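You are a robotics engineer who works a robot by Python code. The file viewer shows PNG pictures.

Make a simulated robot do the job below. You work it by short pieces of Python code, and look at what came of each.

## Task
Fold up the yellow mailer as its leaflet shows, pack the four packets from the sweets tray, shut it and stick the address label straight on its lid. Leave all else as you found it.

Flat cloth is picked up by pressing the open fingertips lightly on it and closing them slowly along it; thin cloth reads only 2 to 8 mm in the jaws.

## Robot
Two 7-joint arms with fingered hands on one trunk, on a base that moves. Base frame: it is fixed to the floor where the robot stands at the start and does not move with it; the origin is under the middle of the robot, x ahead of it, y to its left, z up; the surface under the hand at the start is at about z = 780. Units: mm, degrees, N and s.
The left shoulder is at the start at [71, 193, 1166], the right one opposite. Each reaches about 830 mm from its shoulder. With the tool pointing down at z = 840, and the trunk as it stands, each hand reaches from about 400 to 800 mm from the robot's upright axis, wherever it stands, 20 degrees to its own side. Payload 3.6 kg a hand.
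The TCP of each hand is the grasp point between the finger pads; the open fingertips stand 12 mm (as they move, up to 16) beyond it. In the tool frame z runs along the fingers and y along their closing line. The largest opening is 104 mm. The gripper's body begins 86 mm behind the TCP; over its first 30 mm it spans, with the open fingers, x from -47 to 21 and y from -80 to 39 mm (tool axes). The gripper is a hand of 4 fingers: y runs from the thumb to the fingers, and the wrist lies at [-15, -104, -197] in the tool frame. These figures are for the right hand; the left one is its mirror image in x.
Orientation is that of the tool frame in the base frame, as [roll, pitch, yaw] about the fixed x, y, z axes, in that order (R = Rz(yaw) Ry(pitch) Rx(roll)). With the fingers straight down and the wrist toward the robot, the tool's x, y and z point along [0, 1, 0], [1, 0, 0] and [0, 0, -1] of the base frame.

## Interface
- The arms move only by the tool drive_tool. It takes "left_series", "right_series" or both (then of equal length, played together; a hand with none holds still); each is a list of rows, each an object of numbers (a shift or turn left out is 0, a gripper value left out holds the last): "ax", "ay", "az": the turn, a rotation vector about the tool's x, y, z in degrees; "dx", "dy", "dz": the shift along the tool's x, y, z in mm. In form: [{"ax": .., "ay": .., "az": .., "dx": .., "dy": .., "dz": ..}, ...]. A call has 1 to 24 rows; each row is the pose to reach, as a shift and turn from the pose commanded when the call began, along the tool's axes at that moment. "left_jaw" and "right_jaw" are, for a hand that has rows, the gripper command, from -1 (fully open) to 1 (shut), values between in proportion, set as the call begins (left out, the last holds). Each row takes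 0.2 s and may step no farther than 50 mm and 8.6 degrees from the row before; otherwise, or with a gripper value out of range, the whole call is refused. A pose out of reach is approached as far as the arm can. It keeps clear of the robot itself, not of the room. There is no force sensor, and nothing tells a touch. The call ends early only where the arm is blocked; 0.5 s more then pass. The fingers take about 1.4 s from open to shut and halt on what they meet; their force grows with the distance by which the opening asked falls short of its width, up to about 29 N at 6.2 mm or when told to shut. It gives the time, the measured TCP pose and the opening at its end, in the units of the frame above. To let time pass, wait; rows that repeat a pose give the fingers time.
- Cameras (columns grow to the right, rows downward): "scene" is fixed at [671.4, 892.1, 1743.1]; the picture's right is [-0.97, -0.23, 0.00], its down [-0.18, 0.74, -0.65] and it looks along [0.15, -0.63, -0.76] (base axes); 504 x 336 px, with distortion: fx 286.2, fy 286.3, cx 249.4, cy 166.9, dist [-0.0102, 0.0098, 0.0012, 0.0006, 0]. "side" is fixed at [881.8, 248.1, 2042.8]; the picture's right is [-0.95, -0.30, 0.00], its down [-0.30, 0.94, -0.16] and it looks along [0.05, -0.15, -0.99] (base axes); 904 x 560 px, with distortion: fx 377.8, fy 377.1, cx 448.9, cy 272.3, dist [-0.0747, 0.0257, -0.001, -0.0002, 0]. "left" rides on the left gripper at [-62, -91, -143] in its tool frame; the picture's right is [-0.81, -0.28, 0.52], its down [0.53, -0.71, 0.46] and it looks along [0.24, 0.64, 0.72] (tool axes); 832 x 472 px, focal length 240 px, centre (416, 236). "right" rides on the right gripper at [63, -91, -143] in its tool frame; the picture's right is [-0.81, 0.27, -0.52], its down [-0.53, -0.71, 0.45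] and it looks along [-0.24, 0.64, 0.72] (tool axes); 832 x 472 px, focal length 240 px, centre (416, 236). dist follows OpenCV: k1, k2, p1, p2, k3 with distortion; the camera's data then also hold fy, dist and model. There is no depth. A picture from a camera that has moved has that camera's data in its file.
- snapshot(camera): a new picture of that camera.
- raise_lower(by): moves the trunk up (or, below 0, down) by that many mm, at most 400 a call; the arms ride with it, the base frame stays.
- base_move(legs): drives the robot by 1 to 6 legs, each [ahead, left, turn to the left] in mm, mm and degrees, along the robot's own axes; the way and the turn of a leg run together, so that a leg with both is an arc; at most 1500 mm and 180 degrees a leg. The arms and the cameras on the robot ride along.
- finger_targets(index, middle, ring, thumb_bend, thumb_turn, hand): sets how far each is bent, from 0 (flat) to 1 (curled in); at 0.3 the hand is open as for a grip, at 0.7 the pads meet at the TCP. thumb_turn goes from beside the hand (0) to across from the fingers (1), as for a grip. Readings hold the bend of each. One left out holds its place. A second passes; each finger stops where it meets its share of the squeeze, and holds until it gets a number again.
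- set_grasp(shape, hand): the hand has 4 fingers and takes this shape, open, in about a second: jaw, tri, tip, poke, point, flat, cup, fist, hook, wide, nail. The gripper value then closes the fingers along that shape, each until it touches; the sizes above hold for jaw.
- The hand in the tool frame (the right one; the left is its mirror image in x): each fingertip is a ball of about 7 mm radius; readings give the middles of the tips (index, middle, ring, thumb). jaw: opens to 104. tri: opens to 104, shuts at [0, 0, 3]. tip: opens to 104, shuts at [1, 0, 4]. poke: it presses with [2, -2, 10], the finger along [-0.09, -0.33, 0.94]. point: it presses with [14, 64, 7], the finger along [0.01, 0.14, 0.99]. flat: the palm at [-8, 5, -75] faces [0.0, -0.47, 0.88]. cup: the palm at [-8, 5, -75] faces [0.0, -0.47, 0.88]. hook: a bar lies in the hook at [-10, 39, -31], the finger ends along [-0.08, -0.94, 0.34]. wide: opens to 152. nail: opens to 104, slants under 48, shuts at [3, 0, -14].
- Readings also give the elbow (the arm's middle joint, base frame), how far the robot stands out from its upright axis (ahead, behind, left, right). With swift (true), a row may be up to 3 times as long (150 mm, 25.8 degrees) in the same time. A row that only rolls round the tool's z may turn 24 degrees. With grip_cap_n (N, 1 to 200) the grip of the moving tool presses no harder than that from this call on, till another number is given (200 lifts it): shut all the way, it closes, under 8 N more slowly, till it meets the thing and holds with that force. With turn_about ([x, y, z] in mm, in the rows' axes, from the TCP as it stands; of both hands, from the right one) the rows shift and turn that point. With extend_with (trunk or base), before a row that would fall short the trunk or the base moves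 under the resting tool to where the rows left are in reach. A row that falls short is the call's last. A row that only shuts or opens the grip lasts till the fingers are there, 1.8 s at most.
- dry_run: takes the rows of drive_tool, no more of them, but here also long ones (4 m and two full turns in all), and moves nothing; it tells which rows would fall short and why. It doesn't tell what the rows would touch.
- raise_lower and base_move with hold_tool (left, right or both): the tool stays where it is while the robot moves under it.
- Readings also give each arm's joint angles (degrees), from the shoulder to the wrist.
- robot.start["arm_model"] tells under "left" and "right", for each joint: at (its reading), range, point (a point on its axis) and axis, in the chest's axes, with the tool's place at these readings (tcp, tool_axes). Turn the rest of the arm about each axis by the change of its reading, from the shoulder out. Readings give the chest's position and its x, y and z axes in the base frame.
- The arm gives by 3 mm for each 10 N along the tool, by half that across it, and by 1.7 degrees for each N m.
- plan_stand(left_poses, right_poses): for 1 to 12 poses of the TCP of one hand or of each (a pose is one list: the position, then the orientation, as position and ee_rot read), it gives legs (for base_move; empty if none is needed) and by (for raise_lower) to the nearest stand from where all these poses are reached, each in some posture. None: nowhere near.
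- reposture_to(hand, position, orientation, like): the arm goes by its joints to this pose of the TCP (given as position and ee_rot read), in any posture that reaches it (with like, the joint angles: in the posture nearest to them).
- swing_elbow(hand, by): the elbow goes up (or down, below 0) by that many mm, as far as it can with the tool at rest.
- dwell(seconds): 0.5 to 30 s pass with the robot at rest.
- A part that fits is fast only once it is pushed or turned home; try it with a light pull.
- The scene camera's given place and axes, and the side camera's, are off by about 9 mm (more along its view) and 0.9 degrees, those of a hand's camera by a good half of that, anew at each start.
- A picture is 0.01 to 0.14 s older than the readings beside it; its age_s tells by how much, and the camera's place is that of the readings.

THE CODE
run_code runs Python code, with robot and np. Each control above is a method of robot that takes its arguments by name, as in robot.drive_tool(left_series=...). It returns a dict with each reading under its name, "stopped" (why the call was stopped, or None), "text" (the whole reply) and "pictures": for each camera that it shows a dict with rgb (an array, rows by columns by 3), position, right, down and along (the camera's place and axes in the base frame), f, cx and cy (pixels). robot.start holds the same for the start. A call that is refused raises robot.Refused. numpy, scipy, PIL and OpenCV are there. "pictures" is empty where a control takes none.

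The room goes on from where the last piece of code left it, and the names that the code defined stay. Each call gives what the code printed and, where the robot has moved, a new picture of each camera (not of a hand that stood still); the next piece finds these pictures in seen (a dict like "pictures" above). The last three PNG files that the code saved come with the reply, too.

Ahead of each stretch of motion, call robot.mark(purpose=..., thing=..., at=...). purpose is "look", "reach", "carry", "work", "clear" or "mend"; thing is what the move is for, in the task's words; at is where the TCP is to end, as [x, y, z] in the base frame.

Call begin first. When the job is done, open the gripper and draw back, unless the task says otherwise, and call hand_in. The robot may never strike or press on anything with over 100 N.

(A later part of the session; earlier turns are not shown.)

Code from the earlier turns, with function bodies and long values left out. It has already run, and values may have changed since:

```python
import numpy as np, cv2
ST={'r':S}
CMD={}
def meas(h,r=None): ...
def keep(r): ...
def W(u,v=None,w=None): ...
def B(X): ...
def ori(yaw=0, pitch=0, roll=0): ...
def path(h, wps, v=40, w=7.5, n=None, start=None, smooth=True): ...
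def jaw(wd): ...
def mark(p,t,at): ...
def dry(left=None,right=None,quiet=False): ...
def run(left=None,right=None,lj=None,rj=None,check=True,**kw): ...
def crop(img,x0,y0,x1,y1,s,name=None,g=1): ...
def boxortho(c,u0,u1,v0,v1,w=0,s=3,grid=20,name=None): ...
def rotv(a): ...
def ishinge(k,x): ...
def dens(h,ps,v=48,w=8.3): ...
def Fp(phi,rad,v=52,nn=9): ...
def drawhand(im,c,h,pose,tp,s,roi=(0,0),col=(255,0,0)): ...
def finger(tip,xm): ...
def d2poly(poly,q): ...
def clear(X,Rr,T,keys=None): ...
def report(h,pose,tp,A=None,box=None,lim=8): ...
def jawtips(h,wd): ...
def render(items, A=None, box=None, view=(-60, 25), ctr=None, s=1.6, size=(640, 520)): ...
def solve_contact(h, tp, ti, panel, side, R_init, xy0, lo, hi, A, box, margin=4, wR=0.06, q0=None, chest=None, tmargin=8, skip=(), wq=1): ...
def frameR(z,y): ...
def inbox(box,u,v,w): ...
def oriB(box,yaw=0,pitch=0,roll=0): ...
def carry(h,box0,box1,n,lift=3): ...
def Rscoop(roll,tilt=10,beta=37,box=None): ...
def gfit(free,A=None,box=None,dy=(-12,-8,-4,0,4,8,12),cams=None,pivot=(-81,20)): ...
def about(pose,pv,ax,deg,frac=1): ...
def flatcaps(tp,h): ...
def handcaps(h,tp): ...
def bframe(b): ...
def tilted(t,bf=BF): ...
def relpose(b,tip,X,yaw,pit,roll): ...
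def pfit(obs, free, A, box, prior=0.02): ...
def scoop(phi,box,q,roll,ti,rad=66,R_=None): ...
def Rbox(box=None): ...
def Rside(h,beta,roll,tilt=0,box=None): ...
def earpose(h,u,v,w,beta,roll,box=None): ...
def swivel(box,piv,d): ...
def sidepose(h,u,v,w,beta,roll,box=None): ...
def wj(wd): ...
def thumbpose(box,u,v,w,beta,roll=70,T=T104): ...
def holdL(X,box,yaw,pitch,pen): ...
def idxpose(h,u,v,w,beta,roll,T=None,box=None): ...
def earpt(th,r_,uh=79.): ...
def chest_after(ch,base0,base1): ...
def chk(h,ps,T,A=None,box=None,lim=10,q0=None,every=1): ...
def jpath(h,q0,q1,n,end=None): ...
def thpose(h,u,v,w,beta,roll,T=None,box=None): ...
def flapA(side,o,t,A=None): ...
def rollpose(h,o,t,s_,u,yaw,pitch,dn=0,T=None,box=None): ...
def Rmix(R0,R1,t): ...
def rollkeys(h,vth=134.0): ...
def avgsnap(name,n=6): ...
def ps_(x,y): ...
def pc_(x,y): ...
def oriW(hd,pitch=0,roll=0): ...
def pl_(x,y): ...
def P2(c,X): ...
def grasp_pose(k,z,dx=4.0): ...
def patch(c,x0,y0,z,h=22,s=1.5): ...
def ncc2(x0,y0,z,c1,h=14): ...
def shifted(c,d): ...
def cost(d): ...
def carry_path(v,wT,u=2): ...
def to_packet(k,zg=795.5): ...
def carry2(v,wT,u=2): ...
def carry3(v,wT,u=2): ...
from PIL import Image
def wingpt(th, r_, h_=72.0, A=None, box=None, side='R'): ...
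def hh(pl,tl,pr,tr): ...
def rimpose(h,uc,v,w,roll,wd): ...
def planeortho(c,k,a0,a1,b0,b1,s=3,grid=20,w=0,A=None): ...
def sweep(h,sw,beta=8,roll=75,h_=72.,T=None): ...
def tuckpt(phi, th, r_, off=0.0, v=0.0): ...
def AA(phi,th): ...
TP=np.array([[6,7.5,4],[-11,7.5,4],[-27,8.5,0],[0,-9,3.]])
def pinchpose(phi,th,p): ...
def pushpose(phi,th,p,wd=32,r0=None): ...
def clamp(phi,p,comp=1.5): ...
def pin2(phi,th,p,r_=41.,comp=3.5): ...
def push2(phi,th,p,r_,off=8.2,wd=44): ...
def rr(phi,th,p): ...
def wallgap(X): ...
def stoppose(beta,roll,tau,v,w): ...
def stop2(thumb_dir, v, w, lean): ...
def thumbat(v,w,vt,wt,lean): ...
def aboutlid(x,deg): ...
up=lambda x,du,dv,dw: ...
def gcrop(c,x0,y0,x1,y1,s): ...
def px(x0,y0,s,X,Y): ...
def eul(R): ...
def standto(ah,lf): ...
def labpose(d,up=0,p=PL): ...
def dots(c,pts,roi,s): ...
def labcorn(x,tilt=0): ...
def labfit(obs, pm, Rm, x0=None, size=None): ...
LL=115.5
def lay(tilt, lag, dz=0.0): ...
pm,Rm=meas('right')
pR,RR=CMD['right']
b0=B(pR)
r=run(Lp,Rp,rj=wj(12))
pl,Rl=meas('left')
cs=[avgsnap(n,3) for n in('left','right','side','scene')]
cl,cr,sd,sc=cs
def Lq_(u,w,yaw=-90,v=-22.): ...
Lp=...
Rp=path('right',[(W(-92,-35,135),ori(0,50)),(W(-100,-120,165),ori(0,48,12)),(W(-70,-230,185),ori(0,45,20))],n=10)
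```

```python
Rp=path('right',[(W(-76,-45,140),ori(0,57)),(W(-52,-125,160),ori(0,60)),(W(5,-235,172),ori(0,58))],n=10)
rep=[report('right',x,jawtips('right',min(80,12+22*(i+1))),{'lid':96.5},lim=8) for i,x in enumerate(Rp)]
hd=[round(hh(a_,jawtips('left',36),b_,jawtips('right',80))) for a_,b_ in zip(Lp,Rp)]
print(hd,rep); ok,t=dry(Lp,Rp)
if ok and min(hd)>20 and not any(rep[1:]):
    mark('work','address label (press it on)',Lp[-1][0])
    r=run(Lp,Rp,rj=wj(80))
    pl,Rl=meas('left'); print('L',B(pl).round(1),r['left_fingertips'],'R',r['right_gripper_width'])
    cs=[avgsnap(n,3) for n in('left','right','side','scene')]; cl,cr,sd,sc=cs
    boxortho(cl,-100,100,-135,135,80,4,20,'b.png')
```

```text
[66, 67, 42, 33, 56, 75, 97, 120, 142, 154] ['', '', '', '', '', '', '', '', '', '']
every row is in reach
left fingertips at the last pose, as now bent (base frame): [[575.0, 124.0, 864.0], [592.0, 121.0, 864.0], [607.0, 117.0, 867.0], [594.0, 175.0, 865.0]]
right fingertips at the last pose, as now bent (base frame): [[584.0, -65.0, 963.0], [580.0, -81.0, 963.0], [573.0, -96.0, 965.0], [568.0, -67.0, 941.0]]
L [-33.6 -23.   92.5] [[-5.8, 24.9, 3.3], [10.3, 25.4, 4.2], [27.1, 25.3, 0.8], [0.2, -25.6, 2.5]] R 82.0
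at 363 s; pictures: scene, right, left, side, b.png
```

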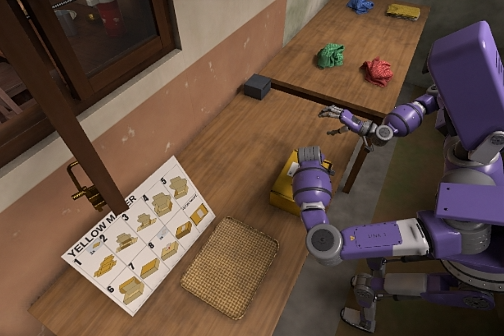

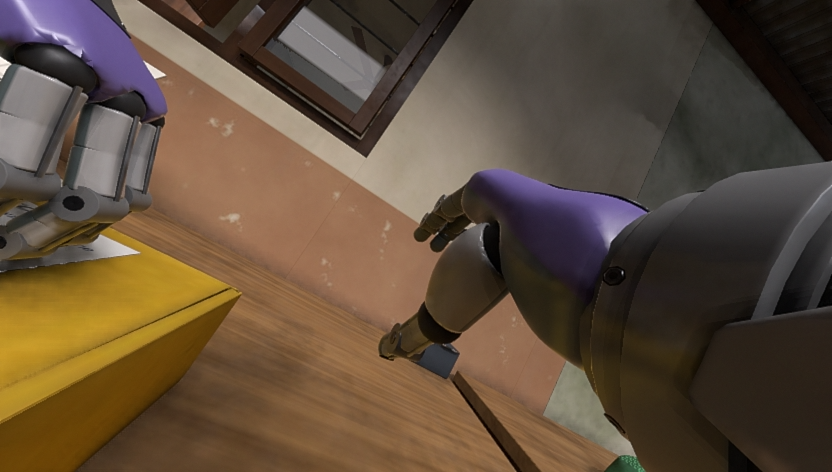

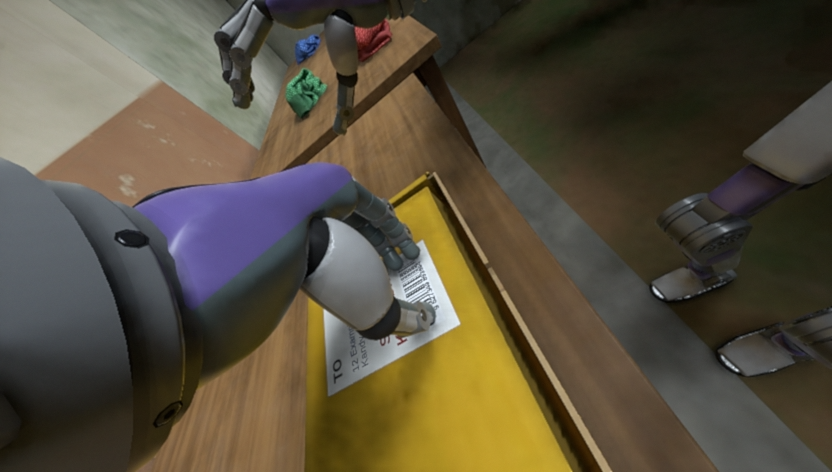

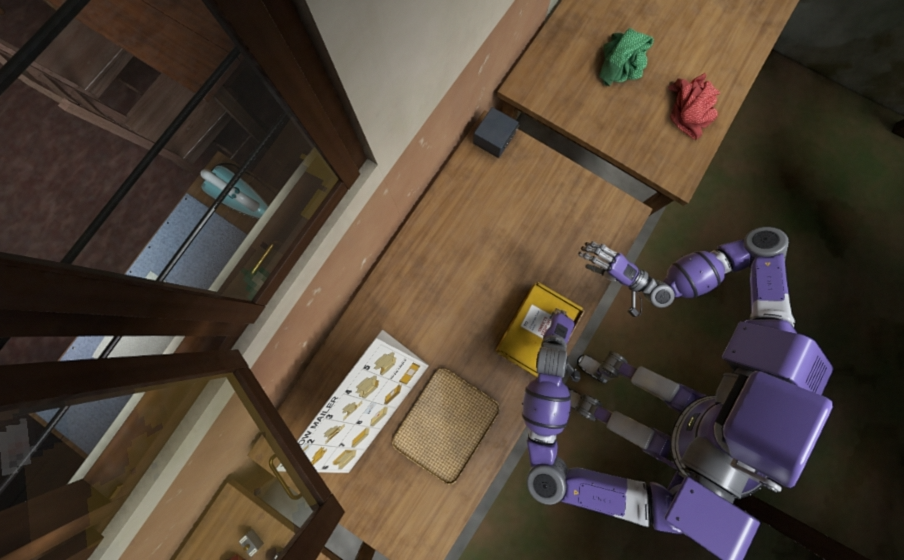

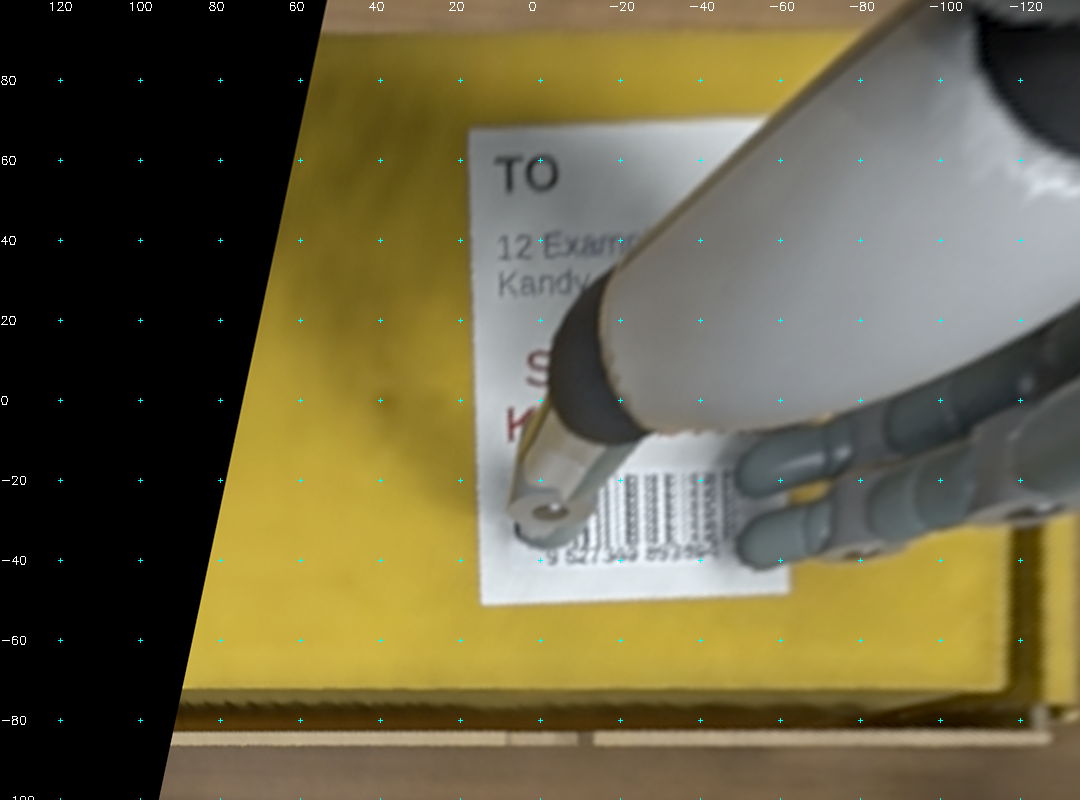

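```python
Lp=[Lq_(-33,92),Lq_(-30,100,v=-19),Lq_(-14,104,v=-8),Lq_(3,101,v=2),Lq_(6,95,v=3),Lq_(6,90,v=3),Lq_(6,87,v=3),Lq_(6,87,v=3),Lq_(6,90,v=3)]
mark('work','address label (press it on)',Lp[-2][0])
r=run(Lp,None)
pl,Rl=meas('left'); print('L',B(pl).round(1),r['left_fingertips'],r['left_gripper_width'])
c1=avgsnap('left',3); s1=avgsnap('right',3)
r=run([Lp[-1]],None,lj=jaw(30))
pl,Rl=meas('left'); print('L',B(pl).round(1),r['left_fingertips'],r['left_gripper_width'],r['time'])
c2=avgsnap('left',3); s2=avgsnap('right',3)
Image.fromarray(np.hstack([boxortho(c,-90,100,-80,60,80,4,20) for c in (c1,c2)])).save('a.png')
Image.fromarray(np.hstack([crop(c['rgb'],0,190,260,330,3) for c in (s1,s2)])).save('b.png')
```

```text
L [ 7.3  1.5 94. ] [[-5.8, 24.9, 3.3], [11.2, 25.6, 2.9], [27.1, 25.3, 0.8], [0.2, -25.6, 2.5]] 36.4
L [ 6.9  3.7 94.5] [[-5.9, 21.6, 4.2], [12.0, 22.4, 4.0], [26.7, 22.7, 0.2], [-0.6, -24.2, 2.8]] 31.5 367.0
at 367 s; pictures: scene, left, side, a.png, b.png
```

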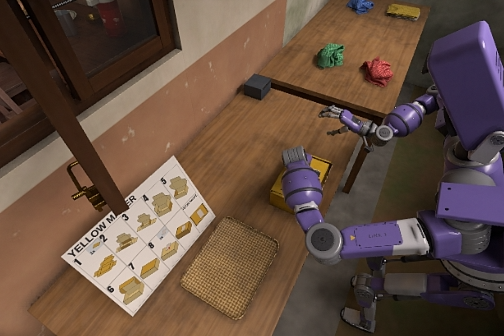

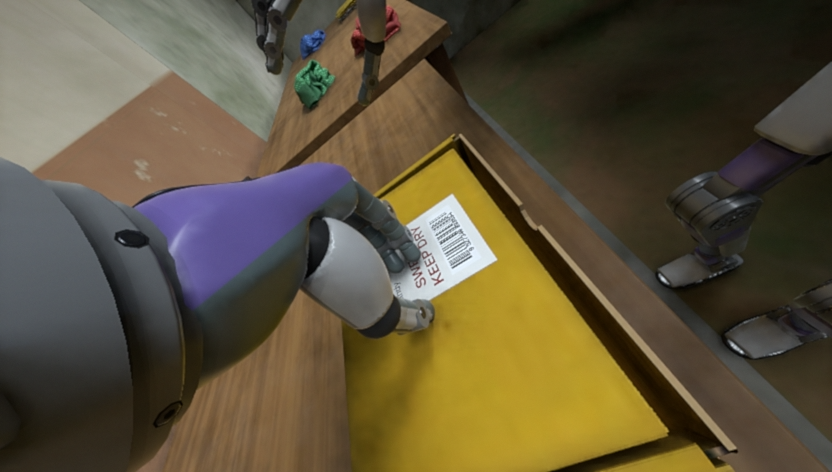

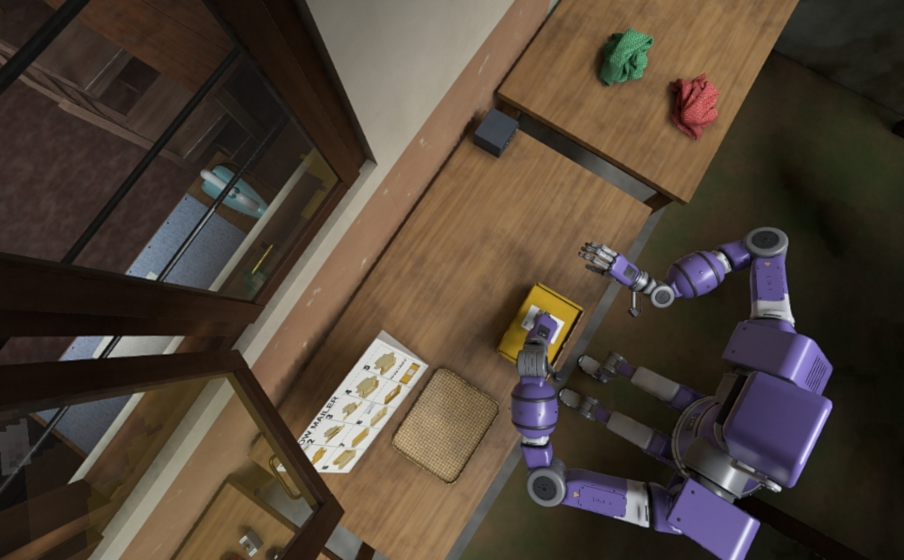

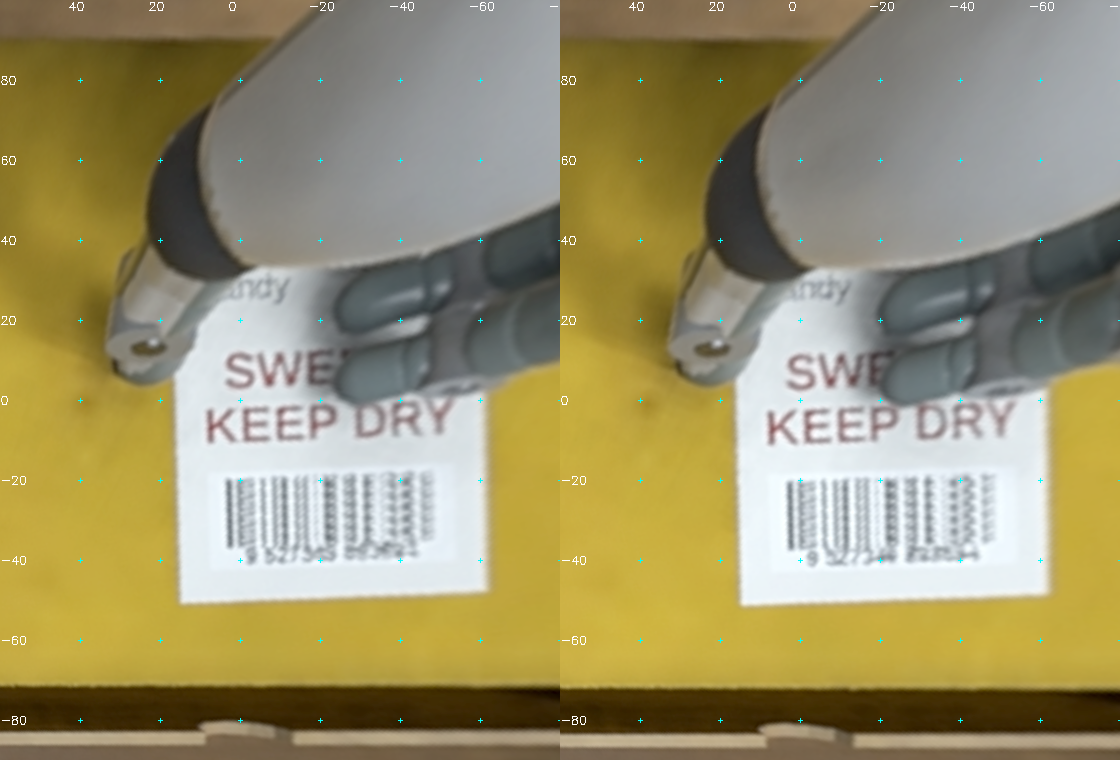

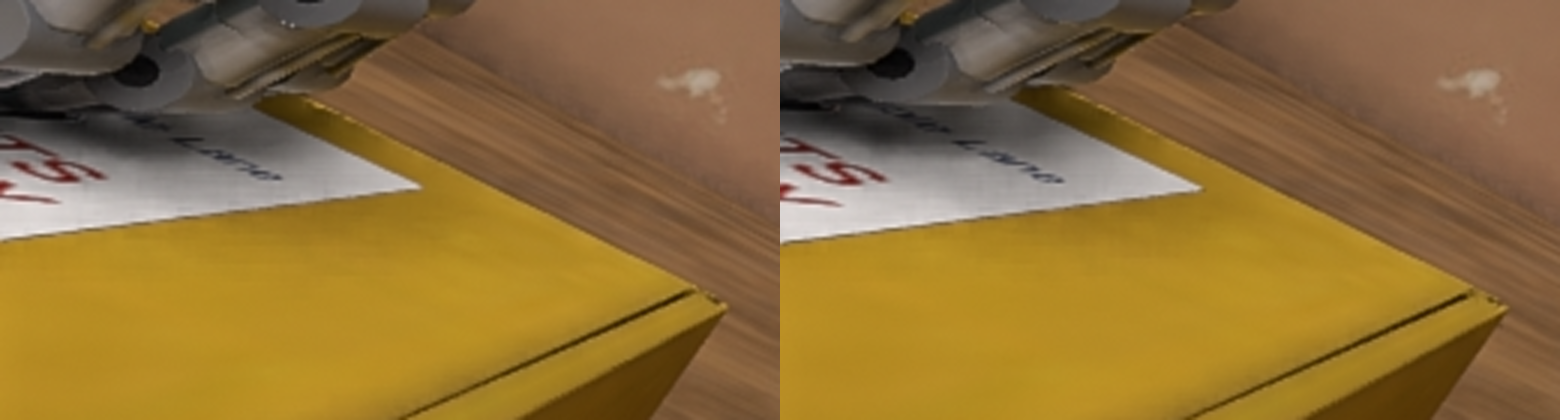

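```python
E=(W(-25,175,215),ori(-70))
mark('clear','address label and mailer',E[0])
r=run([Lq_(6,96,v=3),Lq_(5,112,v=6)],None)
Lp=path('left',[Lq_(-5,160,-86,v=60),E],n=7)
r=run(Lp,None,lj=-1)
cs=[avgsnap(n,4) for n in('left','right','side','scene')]; cl,cr,sd,sc=cs
print(r['left_gripper_width'],B(r['left_position']).round(),ST['r']['right_gripper_width'],B(ST['r']['right_position']).round())
boxortho(cl,-105,105,-145,145,81,4,20,'a.png')
Image.fromarray(np.hstack([crop(sd['rgb'],470,260,620,400,5),crop(sc['rgb'],240,125,360,237,6.25)])).save('b.png')
s0=robot.start['pictures']
Image.fromarray(np.vstack([s0['side']['rgb'],sd['rgb'].astype(np.uint8)])).save('c.png')
```

```text
97.8 [-26. 174. 216.] 82.0 [   3. -237.  172.]
at 370 s; pictures: scene, left, side, a.png, b.png, c.png
```

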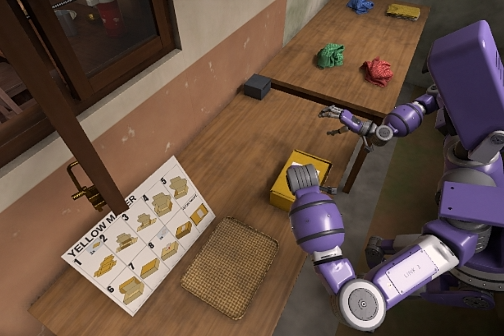

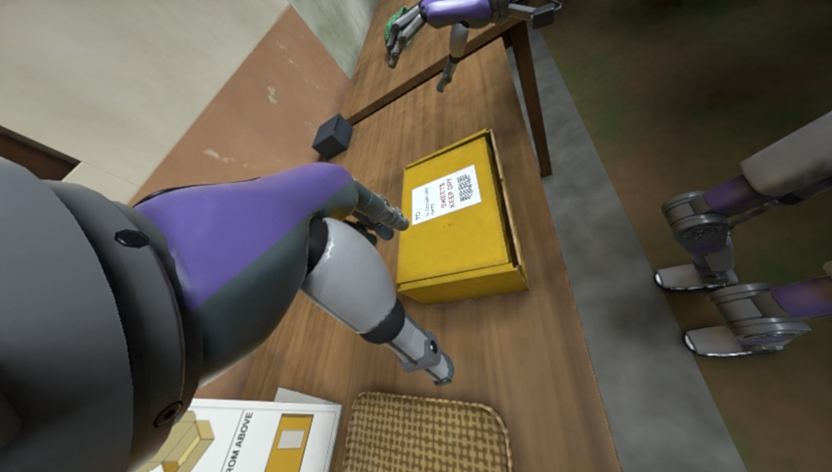

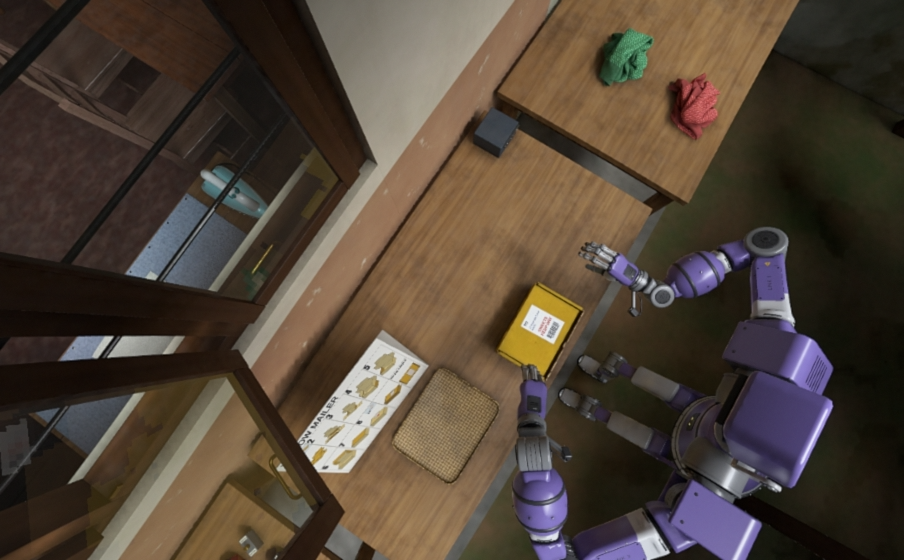

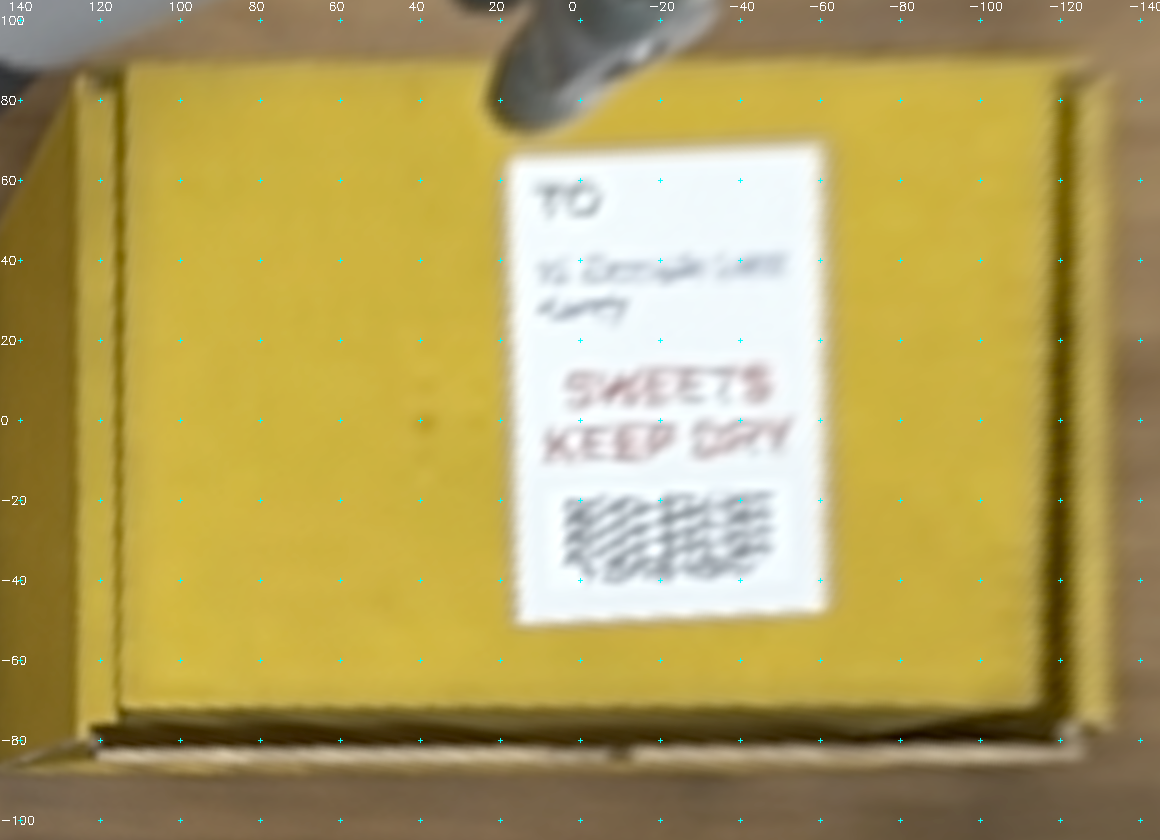

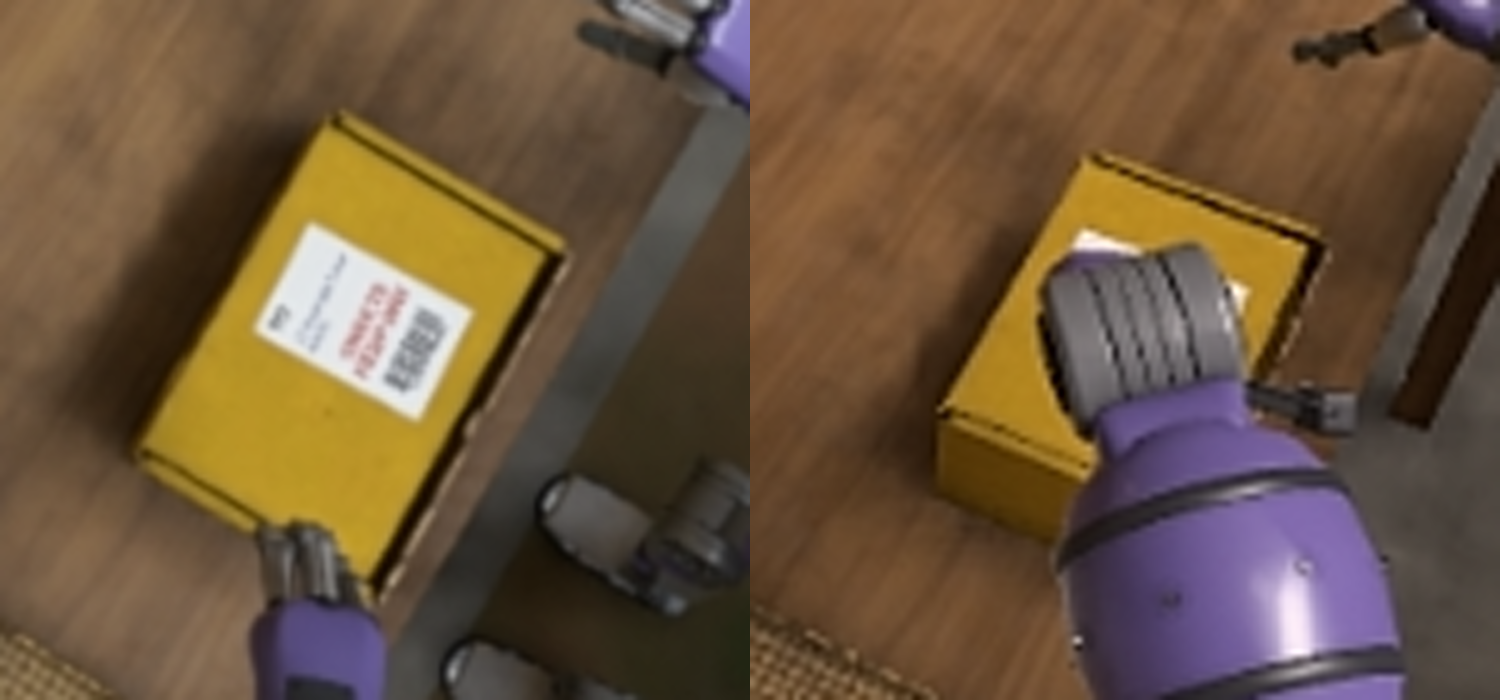

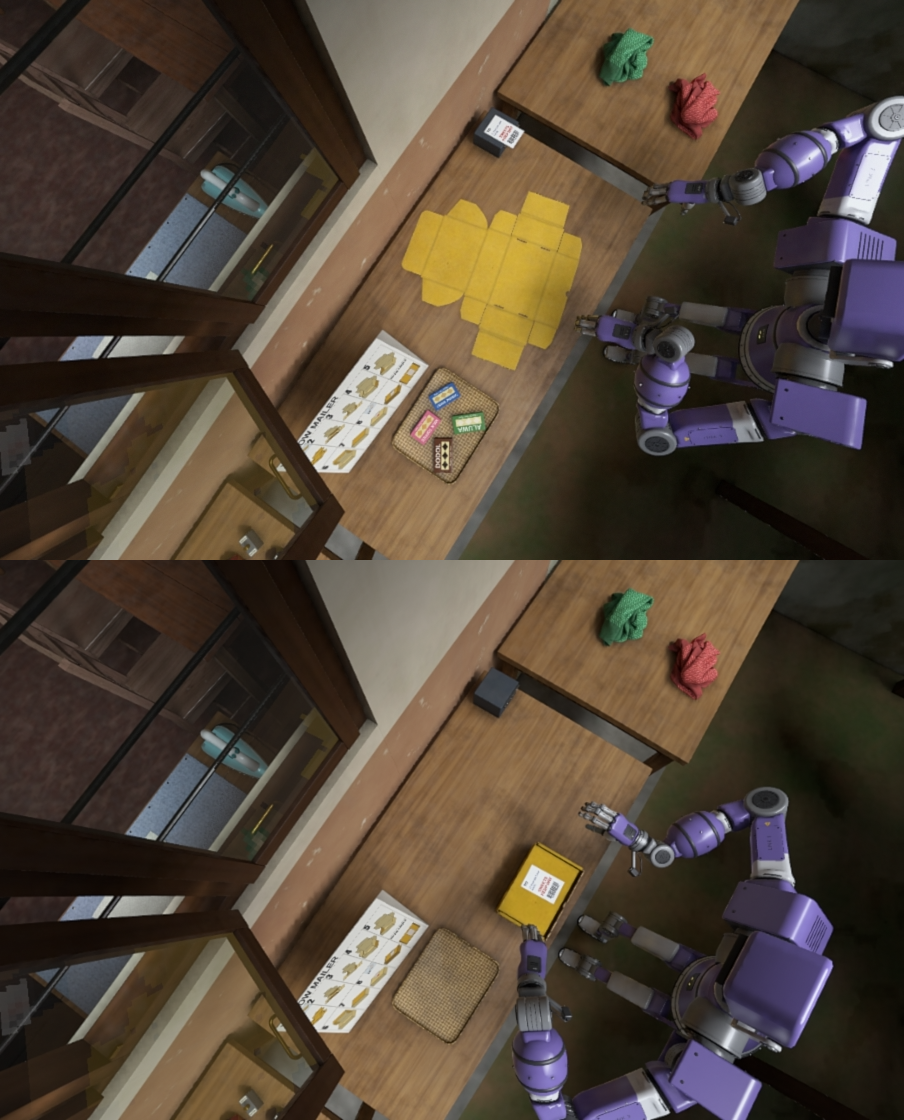

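```python
r=keep(robot.dwell(seconds=2))
c2=avgsnap('left',4); s2=avgsnap('right',4)
print('change left',np.abs(c2['rgb'].astype(float)-cl['rgb'])[120:310,390:540].mean().round(2),'right',np.abs(s2['rgb'].astype(float)-cr['rgb'])[190:472,0:260].mean().round(2))
Image.fromarray(np.hstack([crop(c2['rgb'],380,115,560,315,4),crop(s2['rgb'],0,190,282,456,3.008)[:800]])).save('a.png')
```

```text
change left 4.7 right 3.39
at 372 s; pictures: scene, side, a.png
```

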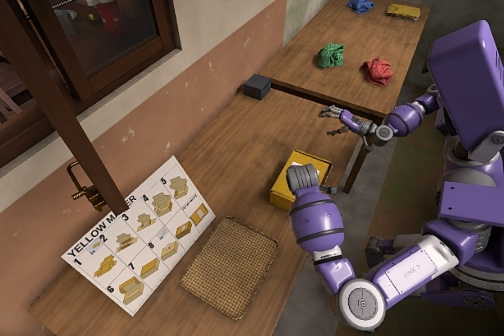

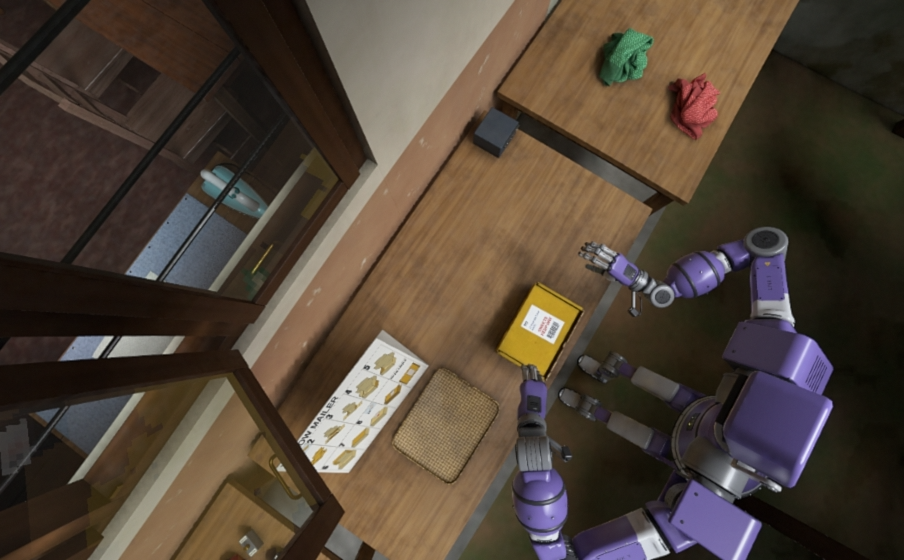

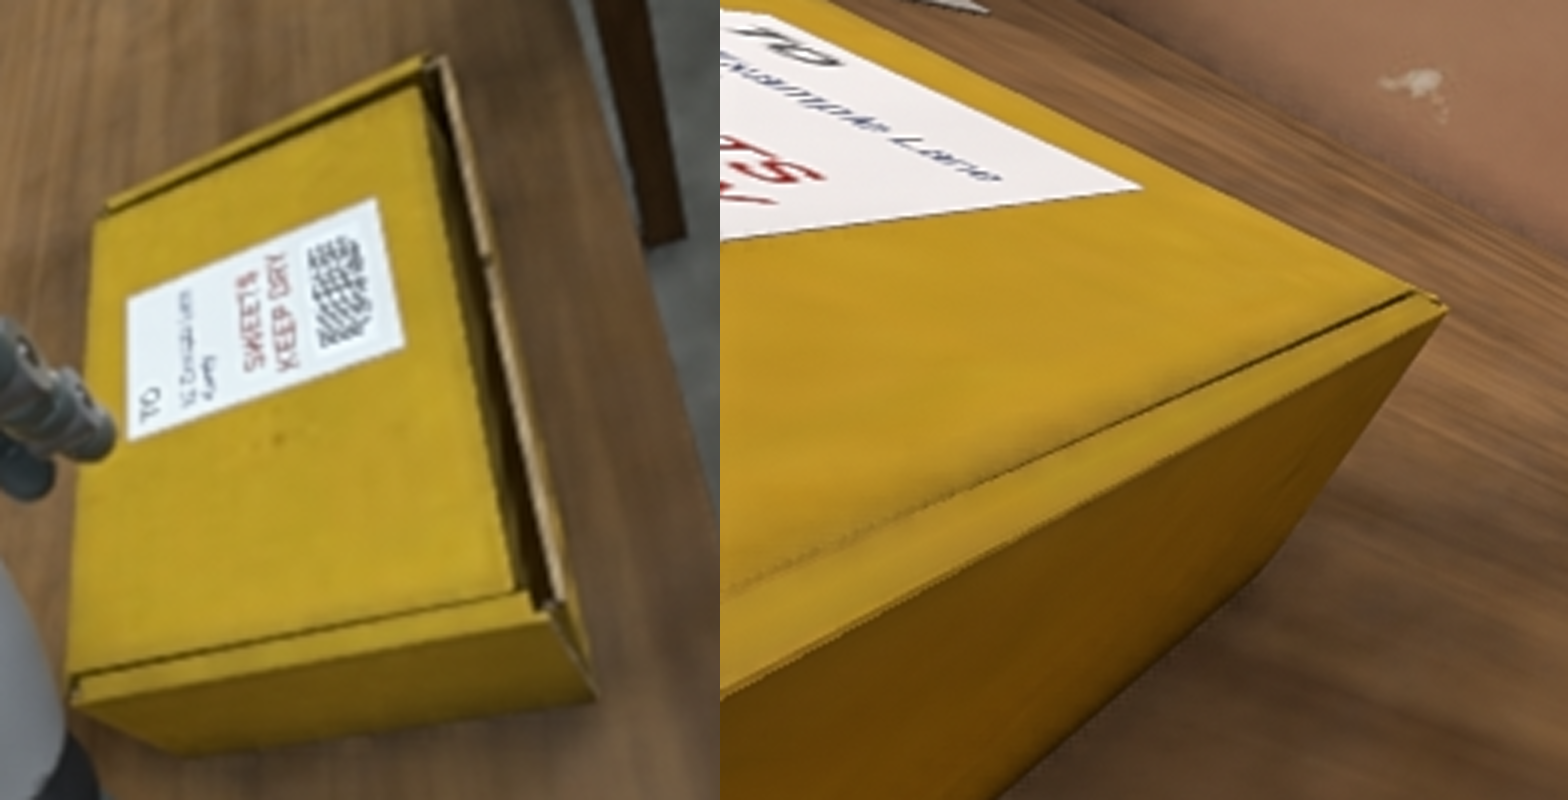

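Request:
hand_in()

```text
Handed in.
```

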